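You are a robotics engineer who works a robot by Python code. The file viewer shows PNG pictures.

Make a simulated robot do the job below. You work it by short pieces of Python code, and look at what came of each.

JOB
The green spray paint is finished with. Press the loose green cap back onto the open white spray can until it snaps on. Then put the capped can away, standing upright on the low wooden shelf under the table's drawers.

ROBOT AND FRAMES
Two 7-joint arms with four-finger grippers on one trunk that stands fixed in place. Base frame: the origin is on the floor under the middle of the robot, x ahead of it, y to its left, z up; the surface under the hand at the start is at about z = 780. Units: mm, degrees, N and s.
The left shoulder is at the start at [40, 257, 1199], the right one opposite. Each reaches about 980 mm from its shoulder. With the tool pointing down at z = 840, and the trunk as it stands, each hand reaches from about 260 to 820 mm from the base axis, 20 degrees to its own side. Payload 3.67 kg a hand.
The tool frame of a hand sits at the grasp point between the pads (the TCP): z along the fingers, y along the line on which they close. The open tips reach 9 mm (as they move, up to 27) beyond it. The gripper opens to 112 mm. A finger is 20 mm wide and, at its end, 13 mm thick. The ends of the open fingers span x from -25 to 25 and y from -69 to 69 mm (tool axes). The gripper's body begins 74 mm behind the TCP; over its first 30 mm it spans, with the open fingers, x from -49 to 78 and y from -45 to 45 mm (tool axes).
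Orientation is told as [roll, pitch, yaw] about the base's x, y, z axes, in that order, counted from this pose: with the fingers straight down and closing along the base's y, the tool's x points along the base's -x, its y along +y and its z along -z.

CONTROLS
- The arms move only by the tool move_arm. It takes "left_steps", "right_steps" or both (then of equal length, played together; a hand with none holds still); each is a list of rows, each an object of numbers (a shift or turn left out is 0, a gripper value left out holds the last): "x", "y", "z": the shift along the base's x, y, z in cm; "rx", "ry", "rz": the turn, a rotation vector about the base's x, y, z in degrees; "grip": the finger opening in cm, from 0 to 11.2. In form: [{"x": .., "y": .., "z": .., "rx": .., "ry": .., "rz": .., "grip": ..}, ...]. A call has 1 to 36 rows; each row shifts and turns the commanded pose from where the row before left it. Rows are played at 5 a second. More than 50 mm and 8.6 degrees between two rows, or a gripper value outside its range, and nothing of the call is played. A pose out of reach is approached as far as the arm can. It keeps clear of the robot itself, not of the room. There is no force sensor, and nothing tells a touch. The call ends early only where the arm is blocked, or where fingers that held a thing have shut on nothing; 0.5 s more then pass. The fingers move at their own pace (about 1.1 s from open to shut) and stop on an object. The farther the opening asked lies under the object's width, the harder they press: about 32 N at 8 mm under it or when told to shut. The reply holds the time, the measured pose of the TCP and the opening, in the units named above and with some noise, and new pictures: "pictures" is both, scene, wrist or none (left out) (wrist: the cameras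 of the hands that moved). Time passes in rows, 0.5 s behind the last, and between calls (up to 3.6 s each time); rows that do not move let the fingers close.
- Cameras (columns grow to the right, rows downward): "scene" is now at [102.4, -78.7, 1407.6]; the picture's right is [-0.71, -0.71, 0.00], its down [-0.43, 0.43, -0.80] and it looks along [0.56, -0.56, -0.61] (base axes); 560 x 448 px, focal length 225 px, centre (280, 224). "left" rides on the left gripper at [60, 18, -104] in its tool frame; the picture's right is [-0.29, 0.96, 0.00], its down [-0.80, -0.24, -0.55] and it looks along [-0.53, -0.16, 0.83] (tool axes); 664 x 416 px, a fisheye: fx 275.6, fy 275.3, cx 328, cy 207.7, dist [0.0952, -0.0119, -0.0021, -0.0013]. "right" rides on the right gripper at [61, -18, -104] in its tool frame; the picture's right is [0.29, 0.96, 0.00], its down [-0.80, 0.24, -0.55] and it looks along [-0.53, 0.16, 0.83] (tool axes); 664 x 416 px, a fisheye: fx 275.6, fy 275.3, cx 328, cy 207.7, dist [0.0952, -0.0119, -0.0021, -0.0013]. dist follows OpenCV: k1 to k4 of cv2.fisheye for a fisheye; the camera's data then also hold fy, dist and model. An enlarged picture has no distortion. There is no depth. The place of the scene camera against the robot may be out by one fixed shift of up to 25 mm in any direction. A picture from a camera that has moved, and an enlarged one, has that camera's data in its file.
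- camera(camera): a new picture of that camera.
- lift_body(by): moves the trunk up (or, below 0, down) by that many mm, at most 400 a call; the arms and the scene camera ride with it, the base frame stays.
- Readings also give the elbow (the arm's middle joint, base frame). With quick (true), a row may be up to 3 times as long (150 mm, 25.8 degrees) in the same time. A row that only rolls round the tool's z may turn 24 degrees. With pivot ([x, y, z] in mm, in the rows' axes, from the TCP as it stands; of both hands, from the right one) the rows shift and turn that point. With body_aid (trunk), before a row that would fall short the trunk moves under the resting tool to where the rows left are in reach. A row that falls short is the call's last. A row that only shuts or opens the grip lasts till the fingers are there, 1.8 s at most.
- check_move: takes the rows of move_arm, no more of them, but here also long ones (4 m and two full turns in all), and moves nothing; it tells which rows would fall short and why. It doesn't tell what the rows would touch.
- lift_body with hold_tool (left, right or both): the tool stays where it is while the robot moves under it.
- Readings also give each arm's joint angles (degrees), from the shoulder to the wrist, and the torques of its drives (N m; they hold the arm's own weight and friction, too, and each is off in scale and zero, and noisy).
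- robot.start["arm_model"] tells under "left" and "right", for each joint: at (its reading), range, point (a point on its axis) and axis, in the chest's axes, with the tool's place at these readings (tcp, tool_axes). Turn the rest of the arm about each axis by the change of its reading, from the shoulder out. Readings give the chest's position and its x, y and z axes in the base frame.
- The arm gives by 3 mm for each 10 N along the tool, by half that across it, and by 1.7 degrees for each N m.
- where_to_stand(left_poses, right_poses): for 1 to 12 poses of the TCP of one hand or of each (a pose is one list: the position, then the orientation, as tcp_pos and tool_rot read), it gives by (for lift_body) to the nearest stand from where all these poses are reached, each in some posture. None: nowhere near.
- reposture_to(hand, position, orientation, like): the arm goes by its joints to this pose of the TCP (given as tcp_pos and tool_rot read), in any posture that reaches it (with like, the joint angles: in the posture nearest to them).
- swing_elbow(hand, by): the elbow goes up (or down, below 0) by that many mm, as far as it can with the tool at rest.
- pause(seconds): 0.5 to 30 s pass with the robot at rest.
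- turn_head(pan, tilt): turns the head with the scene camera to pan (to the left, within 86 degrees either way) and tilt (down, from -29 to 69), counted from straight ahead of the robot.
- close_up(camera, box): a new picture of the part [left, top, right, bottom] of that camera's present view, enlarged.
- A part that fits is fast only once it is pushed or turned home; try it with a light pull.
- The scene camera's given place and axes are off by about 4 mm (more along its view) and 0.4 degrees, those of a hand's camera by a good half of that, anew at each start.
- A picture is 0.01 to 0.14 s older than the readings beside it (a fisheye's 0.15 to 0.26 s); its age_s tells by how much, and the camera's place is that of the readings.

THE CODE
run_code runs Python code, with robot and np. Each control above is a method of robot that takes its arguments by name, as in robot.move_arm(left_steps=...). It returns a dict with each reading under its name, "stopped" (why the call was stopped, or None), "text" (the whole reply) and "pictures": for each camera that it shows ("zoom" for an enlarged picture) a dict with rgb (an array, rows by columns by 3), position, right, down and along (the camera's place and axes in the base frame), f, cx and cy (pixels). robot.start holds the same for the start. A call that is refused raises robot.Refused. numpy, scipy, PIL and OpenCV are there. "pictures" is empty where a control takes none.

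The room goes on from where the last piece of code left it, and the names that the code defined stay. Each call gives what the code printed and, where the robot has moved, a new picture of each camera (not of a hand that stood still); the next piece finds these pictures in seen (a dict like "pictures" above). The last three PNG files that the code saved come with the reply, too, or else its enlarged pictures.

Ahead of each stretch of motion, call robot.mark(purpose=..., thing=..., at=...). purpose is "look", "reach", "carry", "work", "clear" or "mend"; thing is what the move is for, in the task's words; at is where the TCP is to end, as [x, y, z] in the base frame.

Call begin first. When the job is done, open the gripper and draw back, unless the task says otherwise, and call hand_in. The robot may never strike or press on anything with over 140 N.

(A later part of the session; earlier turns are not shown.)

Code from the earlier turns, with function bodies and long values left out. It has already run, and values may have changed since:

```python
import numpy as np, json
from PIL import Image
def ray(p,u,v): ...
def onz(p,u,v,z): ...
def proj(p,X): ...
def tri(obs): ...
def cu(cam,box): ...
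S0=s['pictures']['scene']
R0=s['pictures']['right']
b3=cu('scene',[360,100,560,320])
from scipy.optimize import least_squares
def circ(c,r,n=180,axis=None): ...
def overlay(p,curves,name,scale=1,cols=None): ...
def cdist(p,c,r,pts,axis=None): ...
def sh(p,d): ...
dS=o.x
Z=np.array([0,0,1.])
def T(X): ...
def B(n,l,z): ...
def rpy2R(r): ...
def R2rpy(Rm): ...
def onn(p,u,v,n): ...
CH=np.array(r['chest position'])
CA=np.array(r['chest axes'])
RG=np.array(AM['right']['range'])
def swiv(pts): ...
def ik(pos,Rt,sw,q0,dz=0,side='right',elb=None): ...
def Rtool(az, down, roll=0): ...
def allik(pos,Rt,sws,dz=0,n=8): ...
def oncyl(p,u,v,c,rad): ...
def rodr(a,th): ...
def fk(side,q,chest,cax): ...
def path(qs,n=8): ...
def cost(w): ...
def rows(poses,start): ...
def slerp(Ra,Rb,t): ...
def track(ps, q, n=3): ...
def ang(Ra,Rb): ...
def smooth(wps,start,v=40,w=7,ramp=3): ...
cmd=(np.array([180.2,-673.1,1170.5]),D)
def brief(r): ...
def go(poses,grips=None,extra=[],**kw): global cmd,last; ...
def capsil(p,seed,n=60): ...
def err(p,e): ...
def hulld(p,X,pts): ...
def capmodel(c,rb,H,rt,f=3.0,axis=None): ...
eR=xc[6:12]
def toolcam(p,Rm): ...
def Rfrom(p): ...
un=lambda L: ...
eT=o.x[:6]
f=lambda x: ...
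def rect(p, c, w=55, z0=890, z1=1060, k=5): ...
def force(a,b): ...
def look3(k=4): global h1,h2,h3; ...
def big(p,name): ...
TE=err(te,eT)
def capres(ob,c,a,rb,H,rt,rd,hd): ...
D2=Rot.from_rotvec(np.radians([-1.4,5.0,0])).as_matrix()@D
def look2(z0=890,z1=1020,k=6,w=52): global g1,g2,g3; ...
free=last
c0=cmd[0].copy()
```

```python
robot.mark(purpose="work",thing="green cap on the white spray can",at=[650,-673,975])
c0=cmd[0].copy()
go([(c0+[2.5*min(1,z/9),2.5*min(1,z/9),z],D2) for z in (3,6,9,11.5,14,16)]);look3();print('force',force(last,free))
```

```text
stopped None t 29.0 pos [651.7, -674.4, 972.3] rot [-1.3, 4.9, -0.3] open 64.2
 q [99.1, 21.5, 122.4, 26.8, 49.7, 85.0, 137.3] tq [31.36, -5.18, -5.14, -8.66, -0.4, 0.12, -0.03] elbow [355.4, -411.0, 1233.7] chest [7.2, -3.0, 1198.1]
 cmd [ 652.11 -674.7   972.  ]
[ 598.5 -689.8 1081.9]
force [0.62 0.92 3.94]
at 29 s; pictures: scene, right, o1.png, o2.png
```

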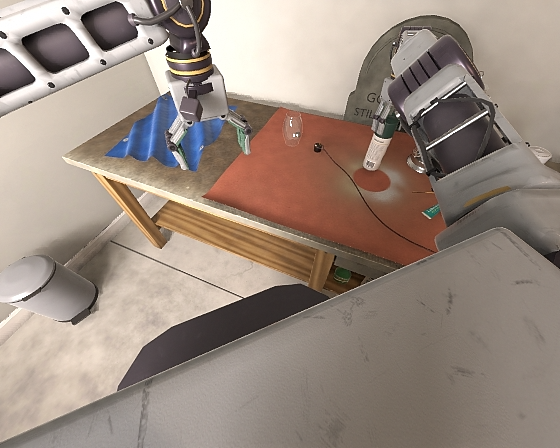

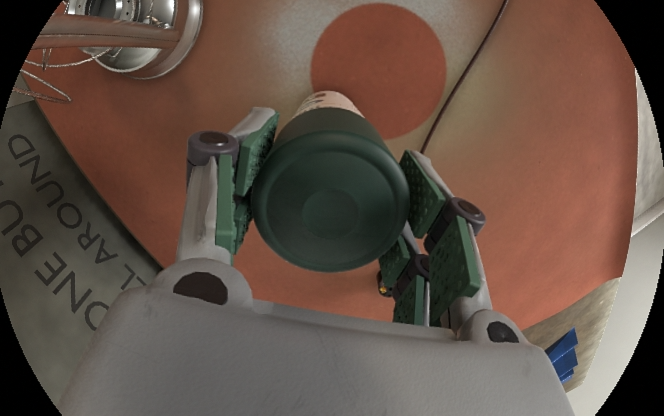

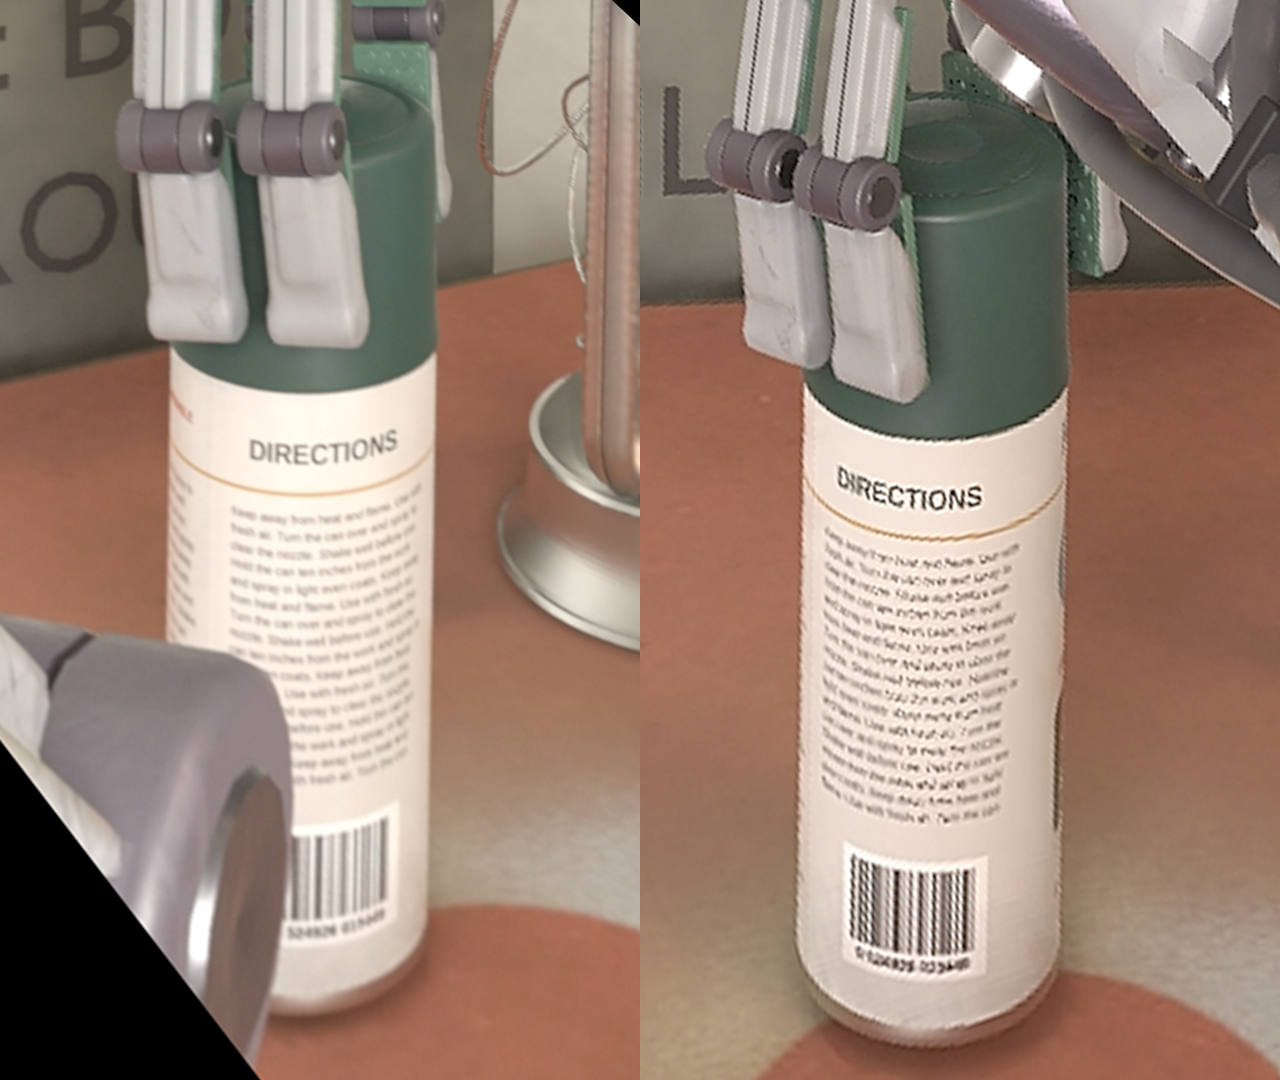

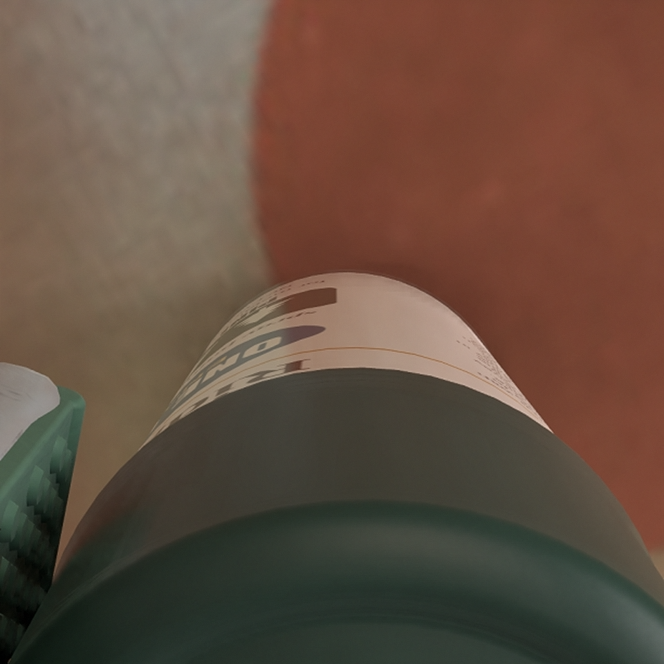

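```python
robot.mark(purpose="work",thing="capped spray can",at=[652,-674,968])
c0=cmd[0].copy()
go([(c0+[0,0,-z],D2) for z in (2.5,4.5,6)]);print('force',force(last,free))
robot.mark(purpose="clear",thing="green cap",at=[652,-674,968])
last=robot.move_arm(right_steps=[dict(grip=11.2)]);brief(last)
look3()
```

```text
stopped None t 29.9 pos [651.2, -673.8, 968.2] rot [-1.2, 4.8, -0.3] open 64.2
 q [98.6, 21.7, 122.5, 26.4, 50.0, 84.8, 137.4] tq [28.87, -3.36, -4.58, -8.02, -0.48, 0.25, -0.01] elbow [354.9, -413.4, 1227.1] chest [7.0, -2.5, 1198.1]
 cmd [ 652.11 -674.7   966.  ]
force [ 0.31 -0.68  0.03]
stopped None t 30.9 pos [651.0, -674.2, 967.7] rot [-1.1, 5.1, -0.3] open 112.1
 q [98.1, 22.4, 122.6, 25.0, 50.0, 85.5, 137.8] tq [28.99, -4.14, -4.55, -7.29, -0.41, 0.09, -0.07] elbow [353.5, -415.6, 1225.4] chest [6.8, -2.5, 1198.1]
[ 600.7 -689.5 1078. ]
at 31 s; pictures: scene, right, o1.png, o2.png
```

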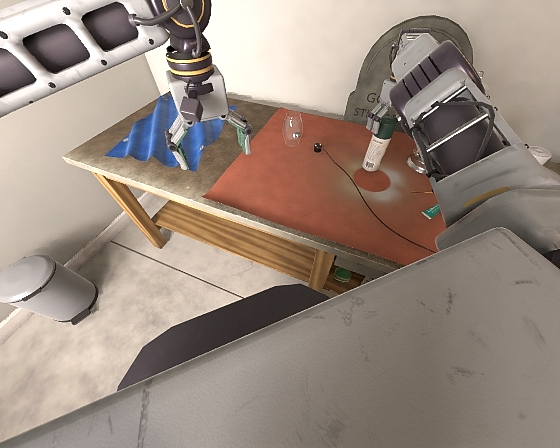

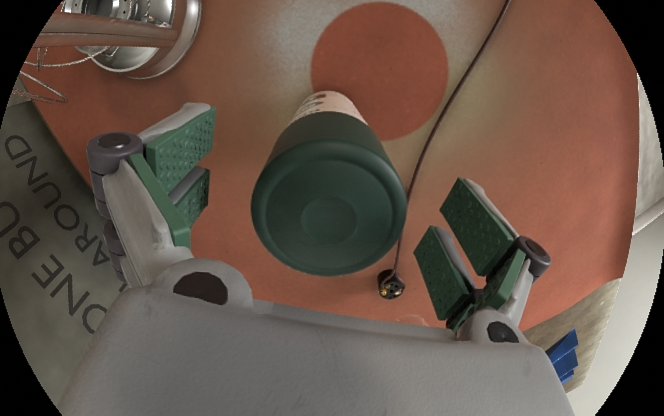

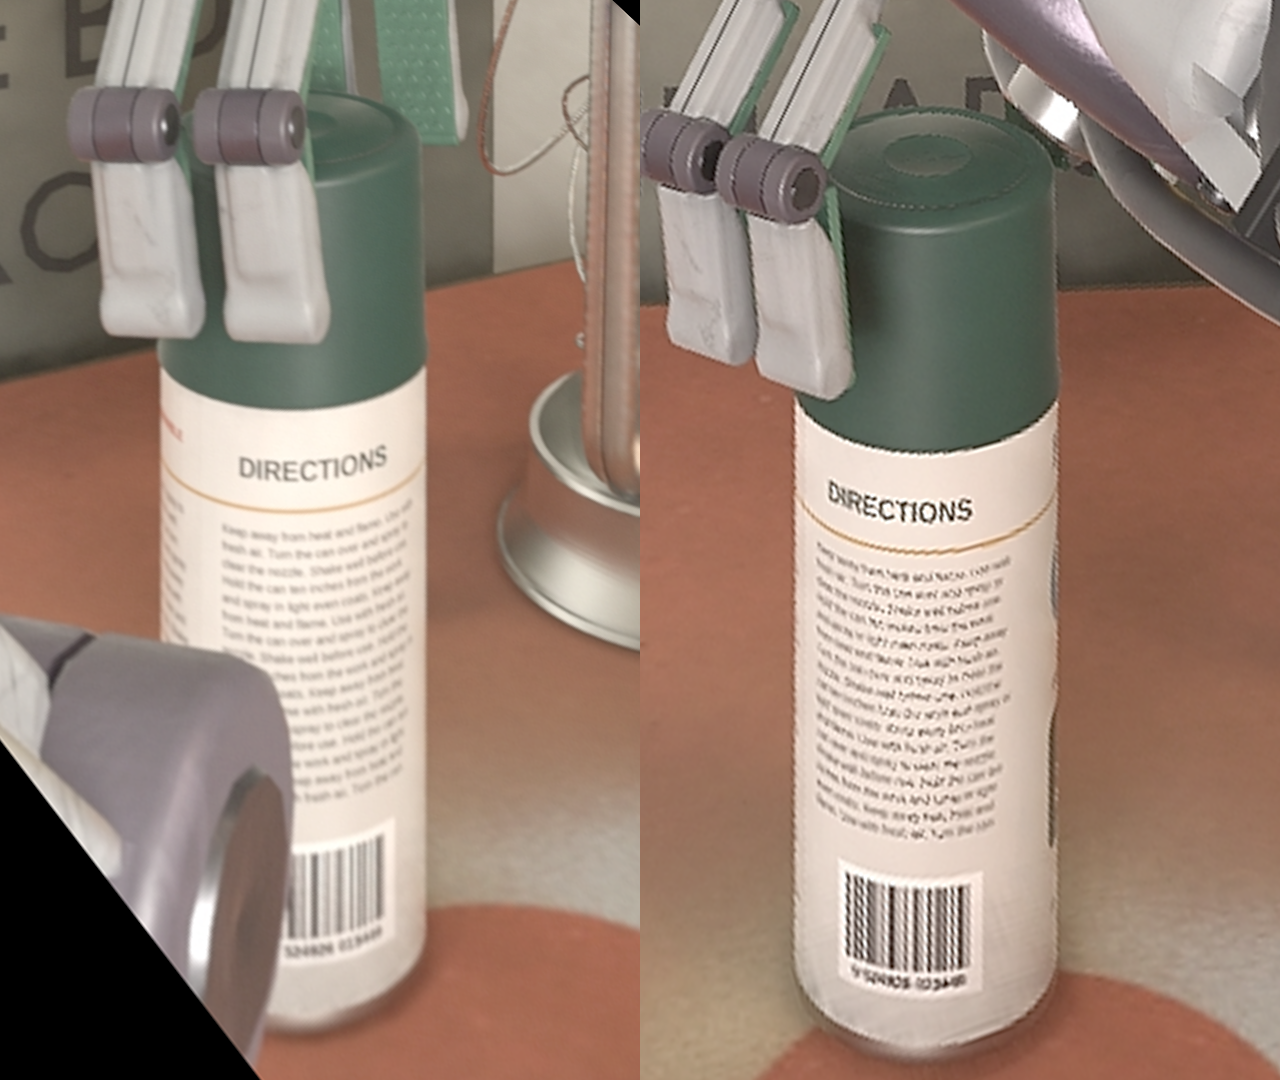

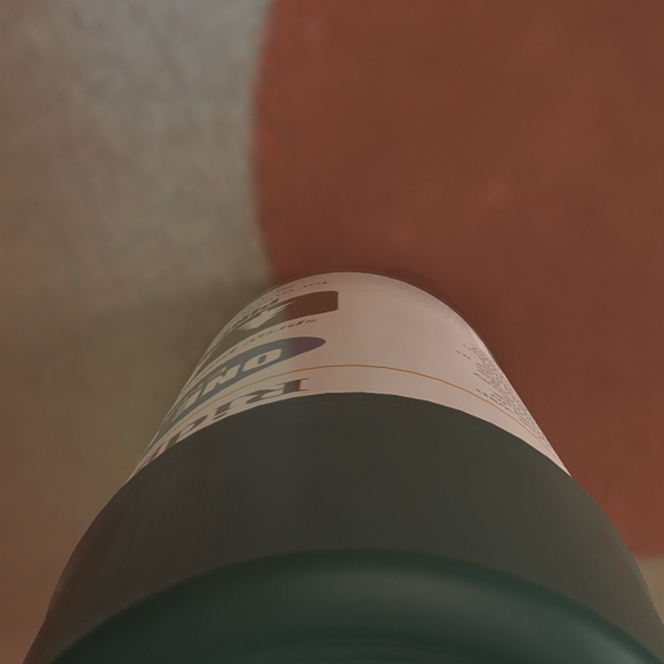

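```python
SS=sh(S0,dS);B3=sh(b3,dS);RR=err(R0,eR)
for nm,p,u,v,z in [('white can foot',B3,210,222,783),('white can foot R',RR,160,118,783),('fan',B3,322,205,783),('pot',B3,398,280,783),('glass',B3,432,265,783),('plug2',B3,505,380,783),('board',B3,345,284,783),('brush',B3,400,302,783),('chimney',SS,206,216,783),('plug',SS,233,218,783),('bulb',RR,222,45,800),('sponge',RR,144,55,800),('red thing',RR,188,12,800),('switch',RR,302,8,790),('paste',RR,270,166,790)]:
    X=onz(p,u,v,z);print(nm,X.round(0),T(X).round(0))
CAN=np.array([653.5,-674,885.]);print(T(CAN))
qn=np.array(last['right_joint angles']);print('sw',swiv(fk('right',qn,CH,CA)[2]))
th=10
G=Rtool(-62,th,180);a=G[:,2];h=a*[1,1,0];h/=np.linalg.norm(h)
ps=[([645,-672,970],D2,-120,0),([645,-672,970],D2,-25,0),(CAN-70*h+[0,0,130],slerp(D2,G,.45),-20,0),(CAN-85*a,G,0,0),(CAN,G,0,0),(B(680,-480,950),Rtool(-105,th,180),0,0),(B(430,-680,940),Rtool(-130,th,180),0,0),(B(430,-680,740),Rtool(-130,th,180),0,-200),(B(450,-560,430),Rtool(-90,th,180),20,-200),(B(670,-450,380),Rtool(-65,th,180),30,-200)]
track(ps,qn)
```

```text
white can foot [  359. -1122.   783.] [1047. -539.  783.]
white can foot R [ 326. -972.  783.] [ 918. -457.  783.]
fan [  190. -1405.   783.] [1128. -860.  783.]
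pot [  -11. -1186.   783.] [ 831. -847.  783.]
glass [  -52. -1298.   783.] [ 881. -955.  783.]
plug2 [ -187. -1008.   783.] [ 581. -845.  783.]
board [   63. -1094.   783.] [ 818. -729.  783.]
brush [  -27. -1109.   783.] [ 765. -804.  783.]
chimney [ 944. -447.  783.] [984. 351. 783.]
plug [ 840. -529.  783.] [968. 220. 783.]
bulb [ 167. -858.  800.] [ 724. -489.  800.]
sponge [  206. -1003.   800.] [ 855. -563.  800.]
red thing [ 123. -927.  800.] [ 742. -568.  800.]
switch [  80. -746.  790.] [ 584. -471.  790.]
paste [ 368. -735.  790.] [ 780. -259.  790.]
[938.68 -14.5  885.  ]
sw -126.32371418479029
[931. -19. 970.] sw -88 [ 89.  20.  89.  25.  87.  92. 135.] 0.0 E [ 541.  -33. 1194.] W [ 941.   -2. 1191.]
[931. -19. 970.] sw -57 [ 81.  22.  61.  25. 118.  98. 136.] 0.0 E [ 543.  -41. 1168.] W [ 941.   -2. 1191.]
[931. -19. 970.] sw -25 [ 76.  27.  32.  25. 150. 103. 141.] 0.0 E [ 547.  -62. 1150.] W [ 941.   -2. 1191.]

[911. -11. 985.] sw -23 [ 67.  17.  32.  44. 137. 107. 123.] 0.0 E [ 517.  -15. 1096.] W [ 899.   55. 1196.]
[ 892.   -2. 1000.] sw -22 [ 60.   9.  30.  59. 125. 105. 106.] 0.0 E [ 481.   17. 1051.] W [ 847.  101. 1190.]
[ 872.    6. 1015.] sw -20 [ 52.   2.  28.  72. 116.  99.  90.] 0.0 E [ 439.   34. 1007.] W [ 788.  133. 1176.]

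[867.   7. 977.] sw -13 [ 38.   0.  22.  82. 115.  85.  78.] 0.0 E [389.   5. 940.] W [ 734.  139. 1095.]
[863.   9. 938.] sw -7 [ 24.   1.  19.  90. 116.  69.  68.] 0.0 E [341. -46. 890.] W [ 685.  118. 1013.]
[859.  10. 900.] sw 0 [ 11.   3.  17.  94. 117.  51.  60.] 0.0 E [ 300. -107.  862.] W [650.  74. 938.]

[885.   2. 895.] sw 0 [ 14.   5.  19.  89. 118.  48.  61.] 0.0 E [ 319. -102.  868.] W [677.  65. 933.]
[912.  -6. 890.] sw 0 [ 17.   7.  21.  84. 117.  46.  62.] 0.0 E [338. -99. 875.] W [703.  57. 928.]
[939. -14. 885.] sw 0 [ 20.   9.  22.  79. 117.  43.  63.] 0.0 E [358. -96. 885.] W [730.  49. 924.]

[ 852. -170.  907.] sw 0 [  6.   4.  33. 100. 120.  51.  57.] 0.0 E [ 284. -138.  855.] W [666. -56. 945.]
[ 766. -325.  928.] sw 0 [ -1.  -1.  47. 114. 122.  53.  53.] 0.0 E [ 232. -154.  847.] W [ 614. -169.  967.]
[ 680. -480.  950.] sw 0 [ -1.  -3.  66. 119. 128.  52.  46.] 0.0 E [ 221. -158.  847.] W [ 571. -291.  988.]

[ 597. -547.  947.] sw 0 [ -2.  -8.  77. 123. 130.  50.  45.] 0.0 E [ 197. -145.  847.] W [ 516. -344.  985.]
[ 513. -613.  943.] sw 0 [ -0.  -9.  89. 123. 134.  47.  42.] 0.0 E [ 193. -137.  847.] W [ 463. -401.  982.]
[ 430. -680.  940.] sw 0 [  1.  -7. 102. 121. 138.  44.  39.] 0.0 E [ 204. -145.  847.] W [ 411. -463.  978.]

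[ 430. -680.  873.] sw 0 [  1.  -7. 102. 121. 138.  44.  39.] 0.0 E [ 204. -145.  780.] W [ 411. -463.  912.]
[ 430. -680.  807.] sw 0 [  1.  -7. 102. 121. 138.  44.  39.] 0.0 E [ 204. -145.  713.] W [ 411. -463.  845.]
[ 430. -680.  740.] sw 0 [  1.  -7. 102. 121. 138.  44.  39.] 0.0 E [ 204. -145.  647.] W [ 411. -463.  778.]

[ 437. -640.  637.] sw 7 [ -1. -19. 101. 116. 141.  24.  44.] 0.0 E [ 141. -103.  657.] W [ 368. -433.  675.]
[ 443. -600.  533.] sw 9 [  0. -23. 104. 104. 164.   1.  21.] 1.5 E [128. -82. 664.] W [ 331. -415.  571.]
[ 450. -560.  430.] sw 20 [ -6. -22.  99.  86. 149. -19.  37.] 0.0 E [ 111. -109.  664.] W [ 296. -406.  468.]

[ 523. -523.  413.] sw 22 [-11. -17.  85.  81. 164. -19.  24.] 0.1 E [ 111. -147.  661.] W [ 348. -393.  452.]
[ 597. -487.  397.] sw 20 [-12. -10.  77.  74. 164. -20.  23.] 0.4 E [ 141. -176.  654.] W [ 404. -384.  435.]
[ 670. -450.  380.] sw 19 [-11.  -2.  70.  64. 164. -23.  23.] 0.6 E [ 186. -207.  651.] W [ 465. -376.  419.]
at 31 s; pictures: none, as the robot has not moved
```

```python
def both(P,Rm,sw,dz):
    global RG
    keep=RG.copy();RG=RG.copy();RG[4]=[-400,400];RG[6]=[-400,400];RG[1]=[-60,147];RG[0]=[-100,170]
    best=None
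    for g5 in (120,20):
        q,e,pts=ik(np.array(P),Rm,sw,np.array([-10,10,60,100,g5,40,50.]),dz)
        if e<1: best=q;break
    RG=keep
    if best is None: return None
    q=best.copy()
    if q[5]<0: q[4]+=180;q[6]+=180;q[5]*=-1
    q[4]=(q[4]+90)%360-90;q[6]=(q[6]+90)%360-90
    return q.round(0)
np.set_printoptions(precision=1,suppress=True,linewidth=200)
for nm,P,dz,azs in [('out',B(430,-680,930),0,(-110,-130,-145)),('mid',B(430,-620,600),-200,(-90,-110,-130)),('low',B(450,-540,420),-200,(-70,-90,-110)),('shelf-450',B(670,-450,380),-200,(-55,-75,-90)),('shelf-300',B(670,-300,380),-200,(-55,-75)),('shelf-650',B(670,-650,380),-280,(-75,-95))]:
    print(nm)
    for az in azs:
        print(' ',az,*[f"sw{sw}:{both(P,Rtool(az,10,180),sw,dz)}" for sw in (15,40,70)])
```

```text
out
  -110 sw15:[ -9. -14. 105. 122. 176.  32.  17.] sw40:[-33. -17.  89. 122. 160.  37.  53.] sw70:[-61. -12.  70. 122. 152.  47.  87.]
  -130 sw15:[-12.  -9.  94. 120. 137.  51.  52.] sw40:[-35.  -8.  80. 120. 142.  64.  71.] sw70:[-61.   0.  65. 120. 152.  77.  92.]
  -145 sw15:[-13.  -2.  88. 114. 124.  68.  63.] sw40:[-35.   1.  76. 114. 137.  83.  76.] sw70:[-60.  10.  64. 114. 155.  97.  95.]
mid
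  -90 sw15:[ -2. -22. 113. 111. 252.  24. -64.] sw40:[-25. -26.  91. 111. 236.   6. -31.] sw70:[-52. -21.  64. 111. 108.  18. 117.]
  -110 sw15:[ -6. -24.  99. 113. 140.  16.  50.] sw40:[-30. -23.  77. 113. 125.  31.  84.] sw70:[-55. -12.  54. 113. 127.  50. 105.]
  -130 sw15:[-12. -18.  85. 111. 115.  47.  79.] sw40:[-33. -13.  66. 111. 124.  63.  90.] sw70:[-55.   1.  49. 111. 139.  81. 106.]
low
  -70 sw15:[ -0. -17. 114.  80. -72.  47. 245.] sw40:[-18. -20.  90.  80. -43.  34. 233.] sw70:[-39. -15.  62.  80.  10.  29. 200.]
  -90 sw15:[ -2. -23. 102.  86. -35.  21. 217.] sw40:[-21. -23.  77.  86.  28.  20. 171.] sw70:[-41. -13.  49.  86.  75.  35. 145.]
  -110 sw15:[ -9. -22.  83.  87.  65.  28. 129.] sw40:[-27. -16.  59.  87.  89.  44. 123.] sw70:[-43.  -2.  36.  87. 110.  62. 127.]
shelf-450
  -55 sw15:[ -8.  -0.  79.  61. -49.  34. 228.] sw40:[-20.   5.  58.  61.  -9.  28. 207.] sw70:[-32.  16.  35.  61.  41.  32. 180.]
  -75 sw15:[ -9.  -3.  67.  65.  20.  21. 170.] sw40:[-21.   5.  46.  65.  62.  29. 148.] sw70:[-31.  19.  24.  65.  92.  44. 142.]
  -90 sw15:[ -9.   0.  57.  64.  67.  34. 132.] sw40:[-19.  10.  37.  64.  92.  46. 128.] sw70:[-27.  25.  15.  64. 115.  60. 133.]
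shelf-300
  -55 sw15:[-14.  -9.  55.  74.  -4.  22. 189.] sw40:[-25.   2.  35.  74.  46.  27. 157.] sw70:[-33.  19.  13.  74.  82.  42. 145.]
  -75 sw15:[-15.  -4.  40.  73.  69.  36. 130.] sw40:[-23.   9.  20.  73.  92.  50. 127.] sw70:[-26.  28.  -2.  73. 115.  66. 132.]
shelf-650
  -75 sw15:[-10.  12.  89.  58. -51.  20. 237.] sw40:[-23.  14.  70.  58.   5.  15. 202.] sw70:[-37.  22.  49.  58.  64.  23. 168.]
  -95 sw15:[ -8.  11.  80.  61.  62.  15. 132.] sw40:[-21.  15.  61.  61.  91.  26. 124.] sw70:[-35.  25.  41.  61. 113.  40. 129.]
at 31 s; pictures: none, as the robot has not moved
```

```python
P=np.array(last['right_tcp_pos']);tcm,Rm_,pts_,_=fk('right',qn,CH,CA)
for sw in (-40,-30,-20):
    q,e,pts=ik(tcm,Rm_,sw,np.array([76,27,32,25,150,103,141.]));print(sw,q,pts[3]-pts_[3])
q,e,pts=ik(tcm,Rm_,-28,np.array([76,27,32,25,150,103,141.]));by=float(pts[3][2]-pts_[3][2])
robot.mark(purpose="reach",thing="capped spray can",at=[653,-674,885])
last=robot.swing_elbow(hand='right',by=by);brief(last);print(by,'sw',swiv(fk('right',last['right_joint angles'],CH,CA)[2]))
```

```text
-40 [ 78.5  24.3  45.7  25.  135.2 101.4 138.5] [ -4.8  -6.5 -67.1]
-30 [ 76.8  26.   36.7  25.  145.3 102.7 140.1] [ -8.7 -12.4 -72. ]
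-20 [ 75.4  27.9  27.5  25.  155.5 103.7 141.9] [-13.  -18.9 -75.6]
stopped None t 35.6 pos [651.0, -674.1, 967.9] rot [-1.2, 5.1, -0.3] open 112.1
 q [93.8, 20.4, 105.5, 25.3, 68.9, 88.6, 135.7] tq [28.29, -2.08, -5.38, -3.7, -0.38, 0.16, -0.05] elbow [357.0, -406.2, 1214.1] chest [6.8, -2.5, 1198.6]
-72.84176250938322 sw -107.13788831841329
at 36 s; pictures: scene
```

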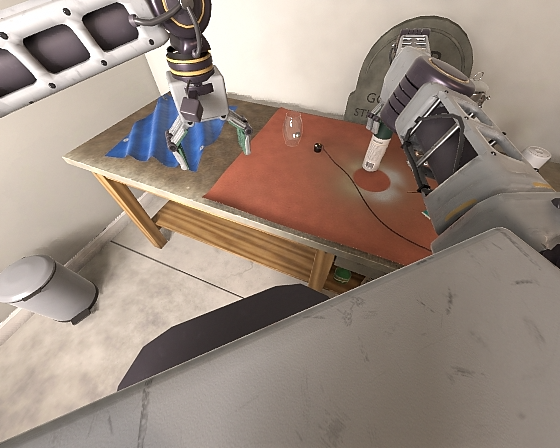

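```python
print(last['text'])
def boxpts(x,y,z,st=10):
    g=[np.linspace(a,b,max(2,int((b-a)/st)+1)) for a,b in (x,y,z)];return np.array(np.meshgrid(*g)).reshape(3,-1).T
def handpts(op=112):
    o=op/2
    L=[boxpts((-25,25),(o,o+20),(-35,12)),boxpts((-25,25),(-o-20,-o),(-35,12)),boxpts((-25,25),(35,o+15),(-74,-35)),boxpts((-25,25),(-o-15,-35),(-74,-35)),boxpts((-49,78),(-45,45),(-104,-74)),boxpts((-55,55),(-55,55),(-270,-104),15),boxpts((50,115),(-55,10),(-165,-100))]
    return np.vstack(L)
HP=handpts()
def cyl(X,c,r,z1):
    dr=np.hypot(X[:,0]-c[0],X[:,1]-c[1])-r;dz=X[:,2]-z1
    return np.where(dz>0,np.hypot(np.maximum(dr,0),dz),dr).min()
def clear(ps):
    o=[]
    for p,Rm in ps:
        X=HP@Rm.T+p;o.append([cyl(X,CAN,33.5,986),cyl(X,(579,-902),105,1180),cyl(X,(340,-1040),70,1000),X[:,2].min()-785])
    return np.min(o,0)
cmd=(np.array([651.3,-674.2,968.]),D2)
for az in (-50,-62,-75):
  for th in (10,20):
    G=Rtool(az,th,180);a=G[:,2];h=a*[1,1,0];h/=np.linalg.norm(h)
    for back in (0,40,70):
        ps=smooth([(CAN-back*.6*h+[0,0,120],slerp(D2,G,.4)),(CAN-back*a+[0,0,15],slerp(D2,G,.95)),(CAN,G)],cmd,w=8)
        print(az,th,back,len(ps),clear(ps),robot.check_move(right_steps=rows(ps,cmd))['text'][:150])
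```

```text
t: 35.6
left_tcp_pos: [504.3, -61.6, 1114.5]
left_tool_rot: [0.0, 0.1, 0.2]
left_opening: 112.0
left_joint angles: [99.0, 14.8, -81.1, 91.0, -81.2, 100.9, -102.2]
left_joint torques: [25.82, 1.07, 11.51, 0.11, 0.15, 0.01, -0.19]
left_elbow: [382.3, 317.0, 1259.9]
right_tcp_pos: [651.0, -674.1, 967.9]
right_tool_rot: [-1.2, 5.1, -0.3]
right_opening: 112.1
right_joint angles: [93.8, 20.4, 105.5, 25.3, 68.9, 88.6, 135.7]
right_joint torques: [28.29, -2.08, -5.38, -3.7, -0.38, 0.16, -0.05]
right_elbow: [357.0, -406.2, 1214.1]
trunk travel left (down, up): [-321.0, 193.0]
chest position: [6.8, -2.5, 1198.6]
chest axes: [[1.0, 0.0, -0.0055], [0.0, 1.0, 0.0021], [0.0055, -0.0021, 1.0]]
head pan, tilt: [-22.1, 52.0]
-50 10 0 21 [  1.4  53.4 317.1  63.9] every row is in reach
-50 10 40 21 [  1.5  53.9 317.4  63.9] every row is in reach
-50 10 70 22 [  6.7  54.3 317.5  63.9] every row is in reach
-50 20 0 21 [ -1.8  53.4 316.6  72.4] every row is in reach
-50 20 40 21 [  2.3  54.  316.9  72.4] every row is in reach
-50 20 70 22 [  7.1  54.4 317.1  72.4] every row is in reach
-62 10 0 20 [  1.   53.4 317.3  63.9] every row is in reach
-62 10 40 20 [  2.4  54.1 317.8  63.9] every row is in reach
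-62 10 70 21 [  7.2  54.7 318.1  63.9] every row is in reach
-62 20 0 19 [  0.9  53.4 317.   72.4] every row is in reach
-62 20 40 20 [  3.4  54.2 317.4  72.4] every row is in reach
-62 20 70 21 [  5.9  54.8 317.7  72.4] every row is in reach
-75 10 0 19 [  1.6  53.4 317.5  63.9] every row is in reach
-75 10 40 19 [  3.9  54.4 318.3  63.9] every row is in reach
-75 10 70 20 [  6.1  55.1 318.8  63.9] every row is in reach
-75 20 0 18 [  0.8  53.4 317.2  72.4] every row is in reach
-75 20 40 19 [  4.8  54.4 317.9  72.4] every row is in reach
-75 20 70 19 [  5.   55.3 318.6  72.4] every row is in reach
at 36 s; pictures: scene
```

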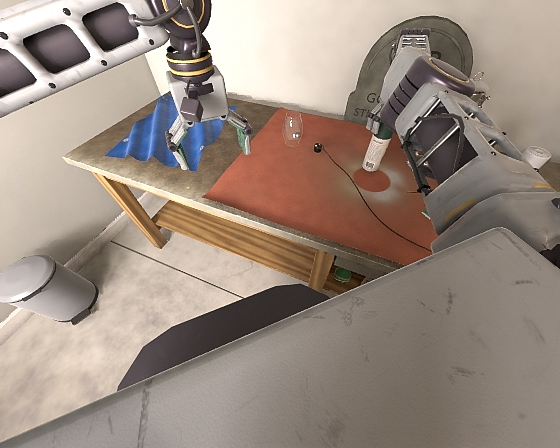

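```python
def regrip(az,th,back=75):
    G=Rtool(az,th,180);a=G[:,2];h=a*[1,1,0];h/=np.linalg.norm(h)
    return smooth([(CAN-28*h+[0,0,128],slerp(D2,G,.3)),(CAN-back*h+[0,0,60],slerp(D2,G,.8)),(CAN-55*a,G),(CAN,G)],cmd,w=8),G
for az in (-62,-75):
  for th in (10,20):
    ps,G=regrip(az,th);print(az,th,len(ps),clear(ps))
    ps=ps[1:-1:2]+[ps[-1]];n0=len(ps)
    for oa in (-130,-145):
        rt=[(CAN+[-5,0,50],G),(B(800,-250,950),Rtool(az*.6+oa*.4,th,180)),(B(650,-500,950),Rtool(az*.25+oa*.75,th,180)),(B(430,-680,940),Rtool(oa,th,180)),(B(430,-620,780),Rtool(-125,th,180)),(B(450,-560,620),Rtool(-110,th,180)),(B(670,-450,580),Rtool(-85,th,180))]
        print('   ',oa,n0,robot.check_move(right_steps=rows(ps+rt,cmd))['text'][:170])
```

```text
-62 10 21 [  8.9  54.4 318.2  63.9]
    -130 11 every row is in reach
    -145 11 every row is in reach
-62 20 21 [  5.7  54.4 317.7  72.4]
    -130 11 every row is in reach
    -145 11 every row is in reach
-75 10 20 [ 10.9  54.7 318.8  63.9]
    -130 10 every row is in reach
    -145 10 every row is in reach
-75 20 20 [  7.6  54.7 318.3  72.4]
    -130 10 every row is in reach
    -145 10 every row is in reach
at 36 s; pictures: scene
```

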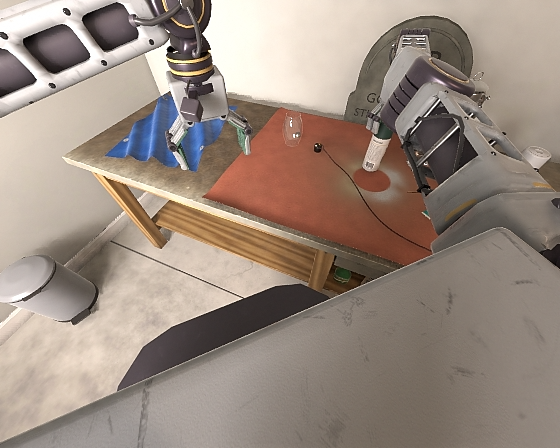

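```python
az,th=-70,10
G=Rtool(az,th,180);a=G[:,2];h=a*[1,1,0];h/=np.linalg.norm(h)
ps=smooth([(CAN-22*h+[0,0,128],slerp(D2,G,.22)),(CAN-75*h+[0,0,70],slerp(D2,G,.75)),(CAN-58*a,G),(CAN,G)],cmd,v=30,w=7)
cl=[clear([p])[0] for p in ps];print(len(ps),np.round(cl),clear(ps))
chk=robot.check_move(right_steps=rows(ps,cmd))['text'];print(chk)
if 'every row' in chk and min(cl)>9:
    robot.mark(purpose="reach",thing="capped spray can",at=CAN.tolist())
    go(ps);print('sw',swiv(fk('right',last['right_joint angles'],CH,CA)[2]),T(last['right_elbow']))
    k1=cu('right',[170,50,500,380]);k2=cu('scene',[310,90,450,202])
    overlay(err(k1,eT),[circ([*last['right_tcp_pos'][:2],z],33) for z in (885,933,984)],'o1.png');Image.fromarray(k2['rgb']).save('o2.png')
```

```text
23 [19. 18. 15. 18. 23. 23. 22. 18. 14. 11.  9. 10. 11. 12. 16. 23. 28. 32. 35. 29. 23. 18. 13.] [  9.4  54.5 318.4  63.9]
every row is in reach
stopped None t 42.5 pos [651.4, -673.3, 885.3] rot [0.8, 79.9, 110.5] open 112.1
 q [27.9, -1.4, 32.8, 75.3, 98.7, 42.6, 66.0] tq [22.32, 5.3, -4.43, 11.69, -1.22, -0.52, -0.08] elbow [230.3, -265.0, 901.4] chest [6.6, -1.5, 1199.7]
 cmd [ 653.5 -674.   885. ]
sw -17.46977130071814 [350.2 -24.5 901.4]
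at 43 s; pictures: scene, right, o1.png, o2.png
```

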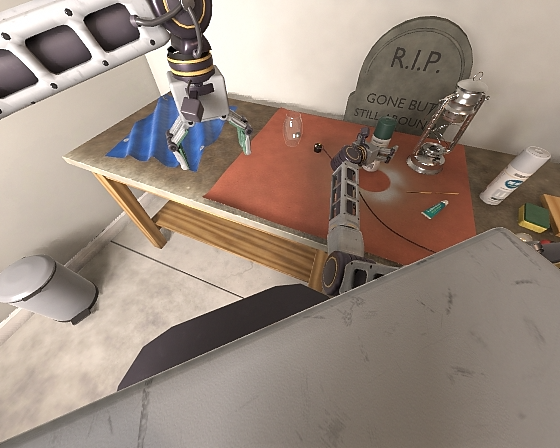

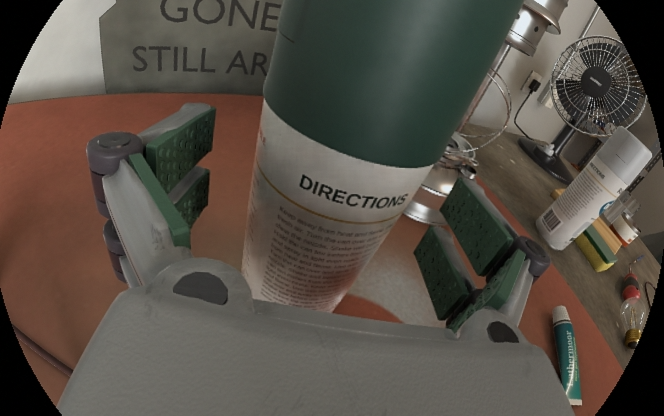

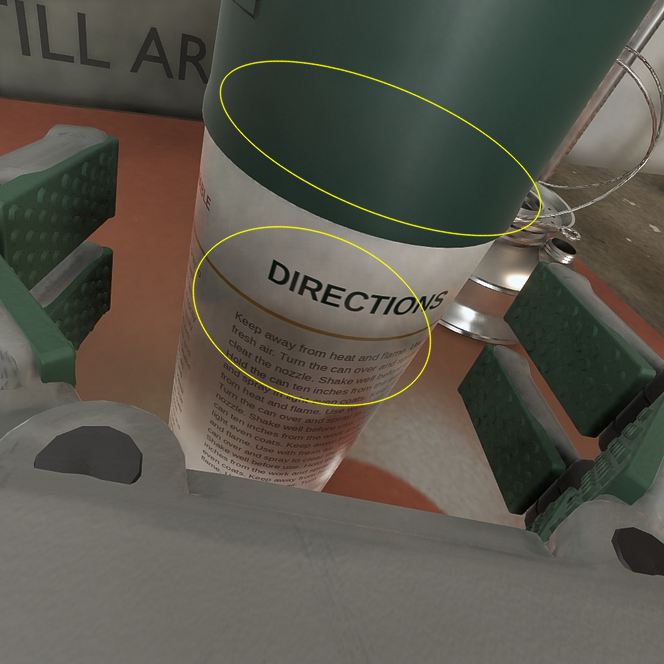

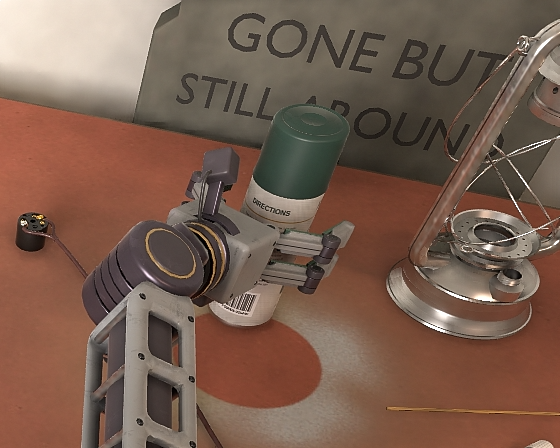

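```python
Rm=rpy2R(last['right_tool_rot']);up=Rm.T@Z;hh=Rm.T@h;ll=Rm.T@np.cross(Z,h)
pe=[(203,118),(215,145),(250,176),(300,207),(350,229),(400,243),(450,247),(495,238)];psl=[(202,160),(171,420),(488,250),(320,492)]
def f(x):
    c=x[0]*hh+x[1]*ll
    return np.r_[hulld(TE,circ(c+x[2]*up,33.5,180,up),pe),hulld(TE,np.vstack([circ(c+55*up,32.8,180,up),circ(c-100*up,32.8,180,up)]),psl)]
o=least_squares(f,[0,0,48.]);print(o.x,o.fun)
d=o.x[0]*h+o.x[1]*np.cross(Z,h);print(d)
if np.linalg.norm(d)<8:
    robot.mark(purpose="reach",thing="capped spray can",at=CAN.tolist())
    go([(cmd[0]+d,G)],grips=[8.5],extra=[dict(grip=0)])
    k1=cu('right',[170,50,500,380])
```

```text
[ 1.8  2.1 41.9] [ 1.2  2.1 -0.3 -0.5  0.   0.2 -1.  -0.7 -0.9 -2.4  0.4  1.3]
[ 2.6 -1.  -0. ]
stopped None t 44.1 pos [656.3, -674.6, 885.1] rot [0.6, 79.9, 110.2] open 65.2
 q [28.3, -1.2, 32.7, 74.5, 98.4, 42.7, 66.5] tq [23.98, 5.6, -4.71, 12.4, -1.47, -0.97, 0.02] elbow [230.4, -267.3, 899.9] chest [6.7, -1.8, 1199.7]
 cmd [ 656.1 -675.   885. ]
at 44 s; pictures: scene, right, 169_zoom.png
```

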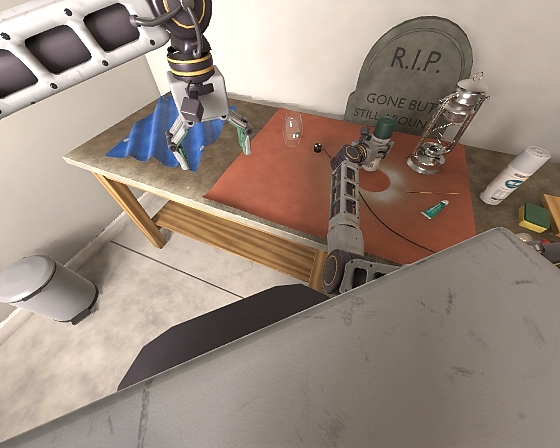

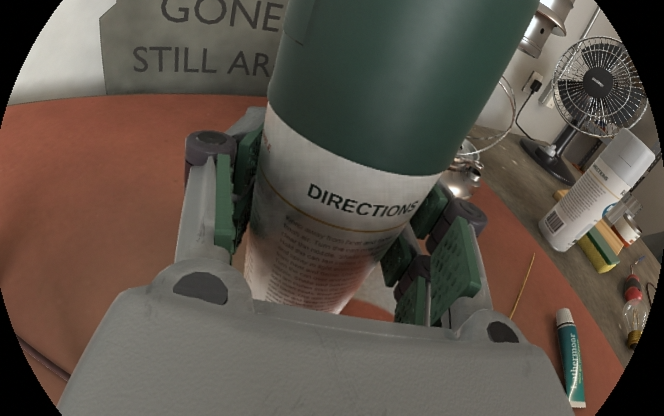

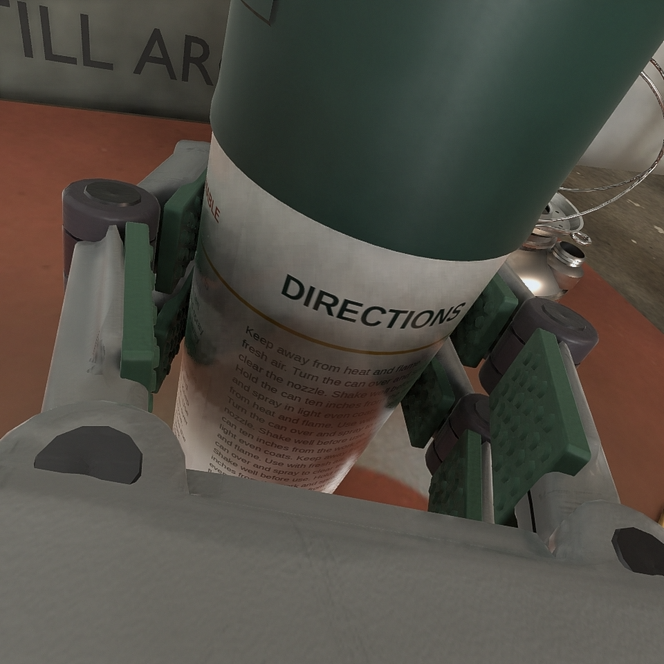

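```python
GT=lambda az:Rtool(az,10,180)
def state():
    q=last['right_joint angles'];pts=fk('right',q,last['chest position'],last['chest axes'])[2]
    print(' sw',round(swiv(pts)),'TCP',T(last['right_tcp_pos']),'E',T(last['right_elbow']),'W',T(pts[5]),'left',T(last['left_tcp_pos']))
ps=smooth([(cmd[0]+[-4,2,40],G),(B(790,-230,965),GT(-95)),(B(610,-490,965),GT(-118)),(B(390,-680,935),GT(-132))],cmd,v=42,w=7)
nxt=[(B(390,-620,780),GT(-125)),(B(440,-560,640),GT(-105)),(B(670,-450,580),GT(-85))]
chk=robot.check_move(right_steps=rows(ps+nxt,cmd))['text'];print(len(ps),chk,clear(ps))
if 'every row' in chk:
    robot.mark(purpose="carry",thing="capped spray can",at=B(670,-450,385).tolist())
    go(ps);state()
```

```text
25 every row is in reach [-33.2  78.3 176.3  74.3]
stopped None t 50.2 pos [-205.1, -755.7, 934.9] rot [0.1, 79.8, 47.8] open 65.2
 q [-10.3, -12.6, 98.9, 123.2, 139.5, 49.3, 49.5] tq [-5.2, 9.35, 3.73, 13.59, -1.75, -1.62, -0.01] elbow [-26.9, -211.6, 856.9] chest [2.4, -3.0, 1199.6]
 cmd [-205.1 -756.6  935. ]
 sw 14 TCP [ 389.3 -679.4  934.9] E [ 130.6 -168.6  856.9] W [ 374.5 -464.1  976.2] left [ 400.2  312.8 1114.5]
at 50 s; pictures: scene, right
```

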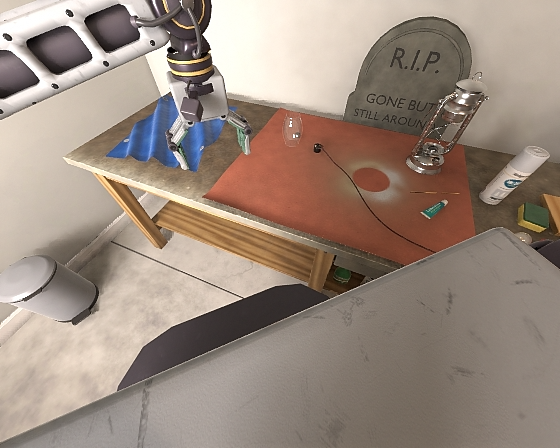

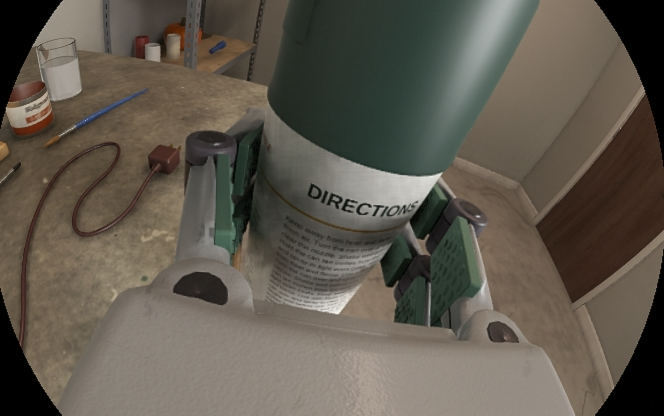

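```python
R5=err(seen['right'],eT);ed=T(onz(R5,236,258,780));print('edge',ed,'far corner',T(onz(R5,262,89,780)))
if ed[0]>475:
    robot.mark(purpose="carry",thing="capped spray can",at=B(670,-450,385).tolist())
    last=robot.lift_body(by=-240);brief(last);state()
    m1=cu('left',[30,0,230,160])
```

```text
edge [ 444.1 -733.2  780. ] far corner [  533.6 -1131.8   780. ]
at 50 s; pictures: none, as the robot has not moved
```

```python
m1=cu('right',[170,170,320,320])
lines=[np.array([B(n,l,780) for l in np.linspace(-400,-1200,40)]) for n in (450,490,530)]
overlay(err(m1,eT),lines,'o1.png',cols=[(255,0,0),(255,255,0),(0,255,255)])
overlay(R5,lines,'o2.png',scale=2,cols=[(255,0,0),(255,255,0),(0,255,255)])
overlay(err(R0,eR),[np.array([B(n,l,780) for l in np.linspace(400,-800,40)]) for n in (450,490,530)],'o3.png',scale=2,cols=[(255,0,0),(255,255,0),(0,255,255)])
print(T(R5['position']))
```

```text
[ 404.6 -587.1 1012.5]
at 50 s; pictures: o1.png, o2.png, o3.png
```

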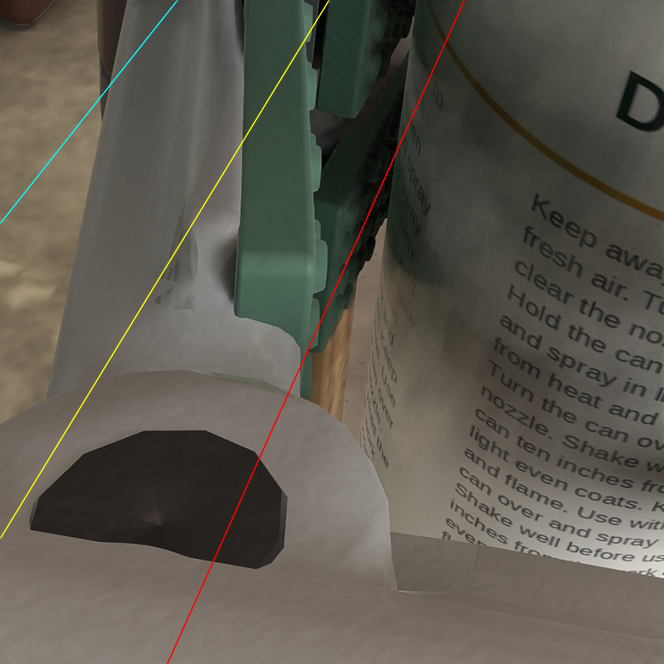

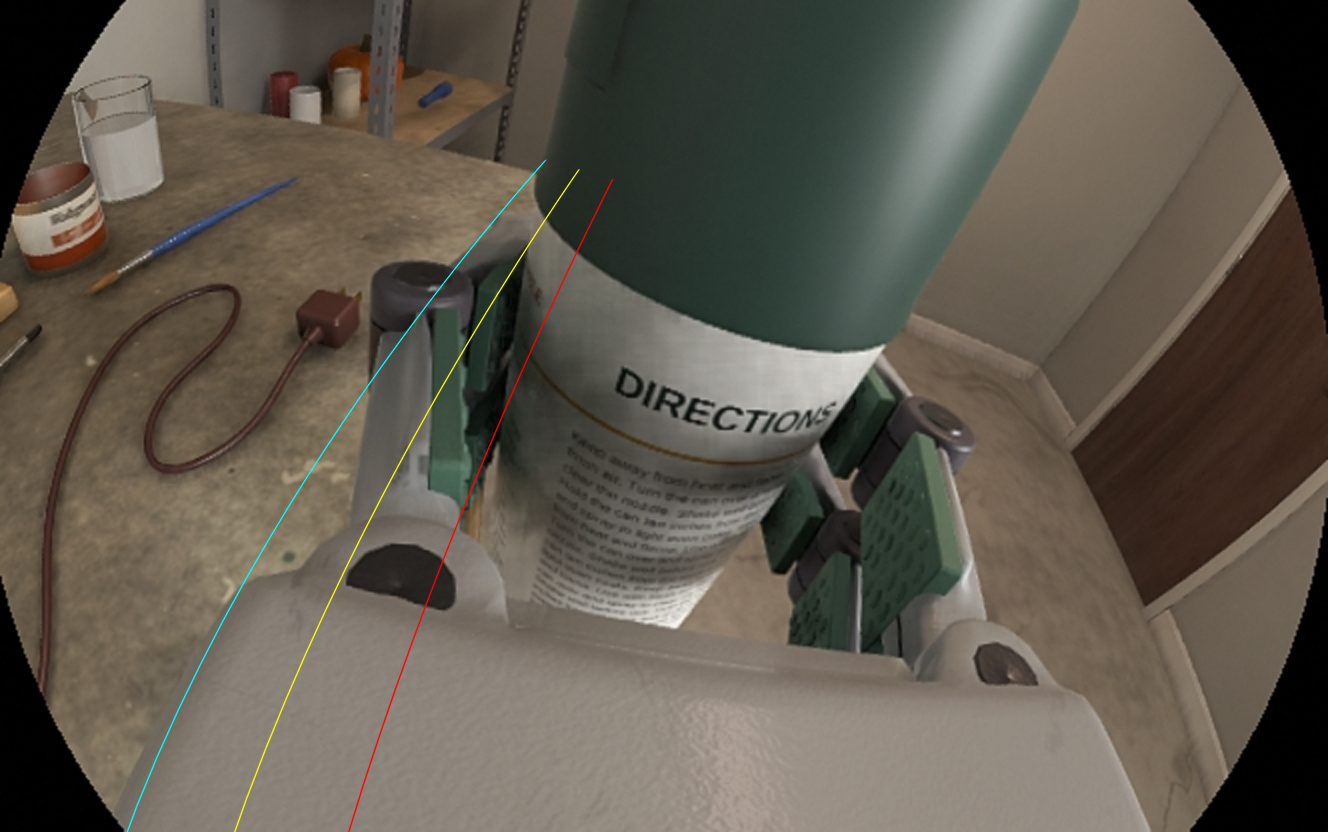

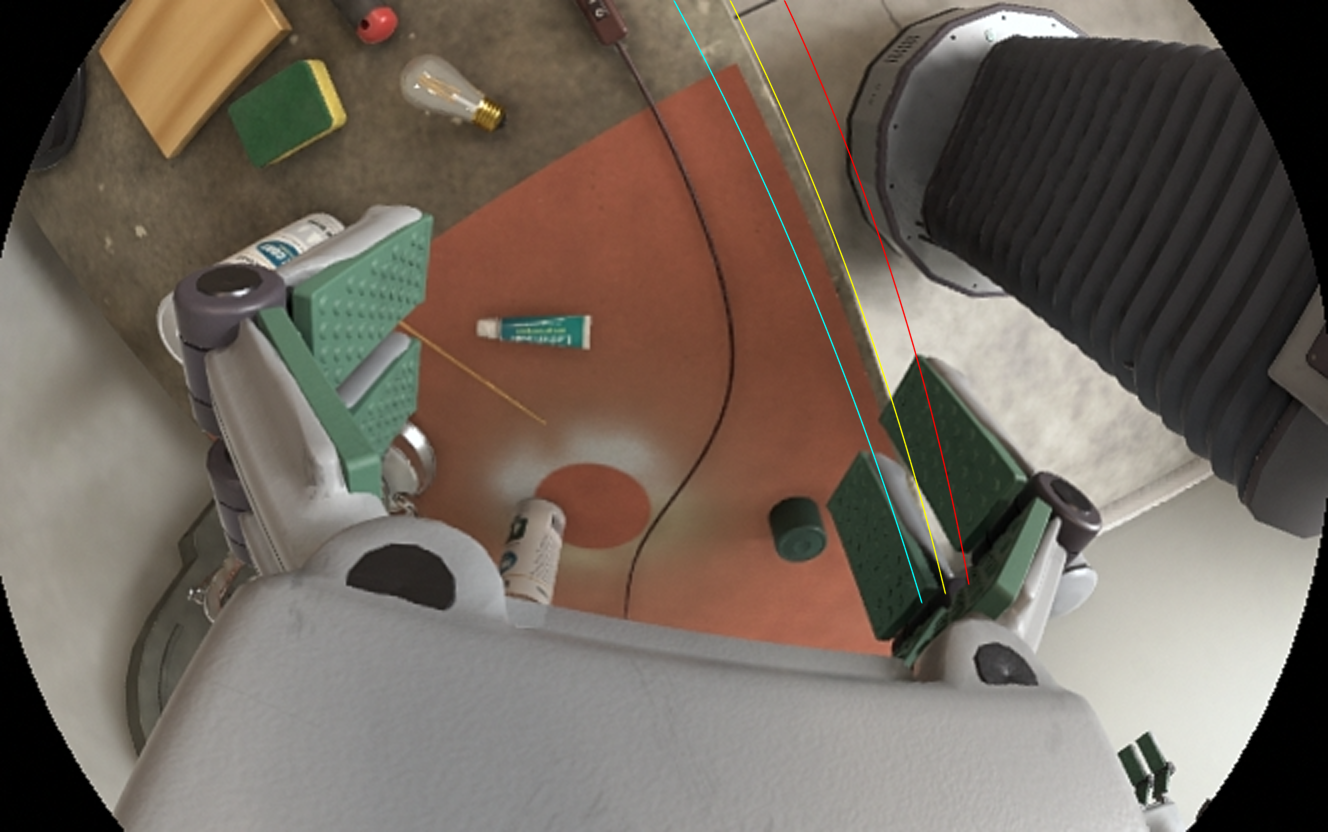

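```python
robot.mark(purpose="carry",thing="capped spray can",at=B(670,-450,385).tolist())
last=robot.lift_body(by=-240);brief(last);state()
m1=cu('left',[50,10,190,150]);m2=cu('scene',[280,150,480,310])
```

```text
stopped None t 51.2 pos [-205.9, -754.9, 916.0] rot [0.0, 79.8, 47.7] open 65.2
 q [-10.6, -12.6, 98.7, 123.3, 139.6, 49.6, 49.6] tq [-5.29, 9.7, 3.82, 13.47, -1.86, -1.62, 0.02] elbow [-32.3, -214.0, 831.5] chest [2.4, -2.6, 1177.6]
 sw 15 TCP [ 388.2 -679.4  916. ] E [ 128.5 -174.2  831.5] W [ 374.4 -463.6  955. ] left [ 400.2  311.7 1095. ]
at 51 s; pictures: scene, right, left, 176_zoom.png, 177_zoom.png
```

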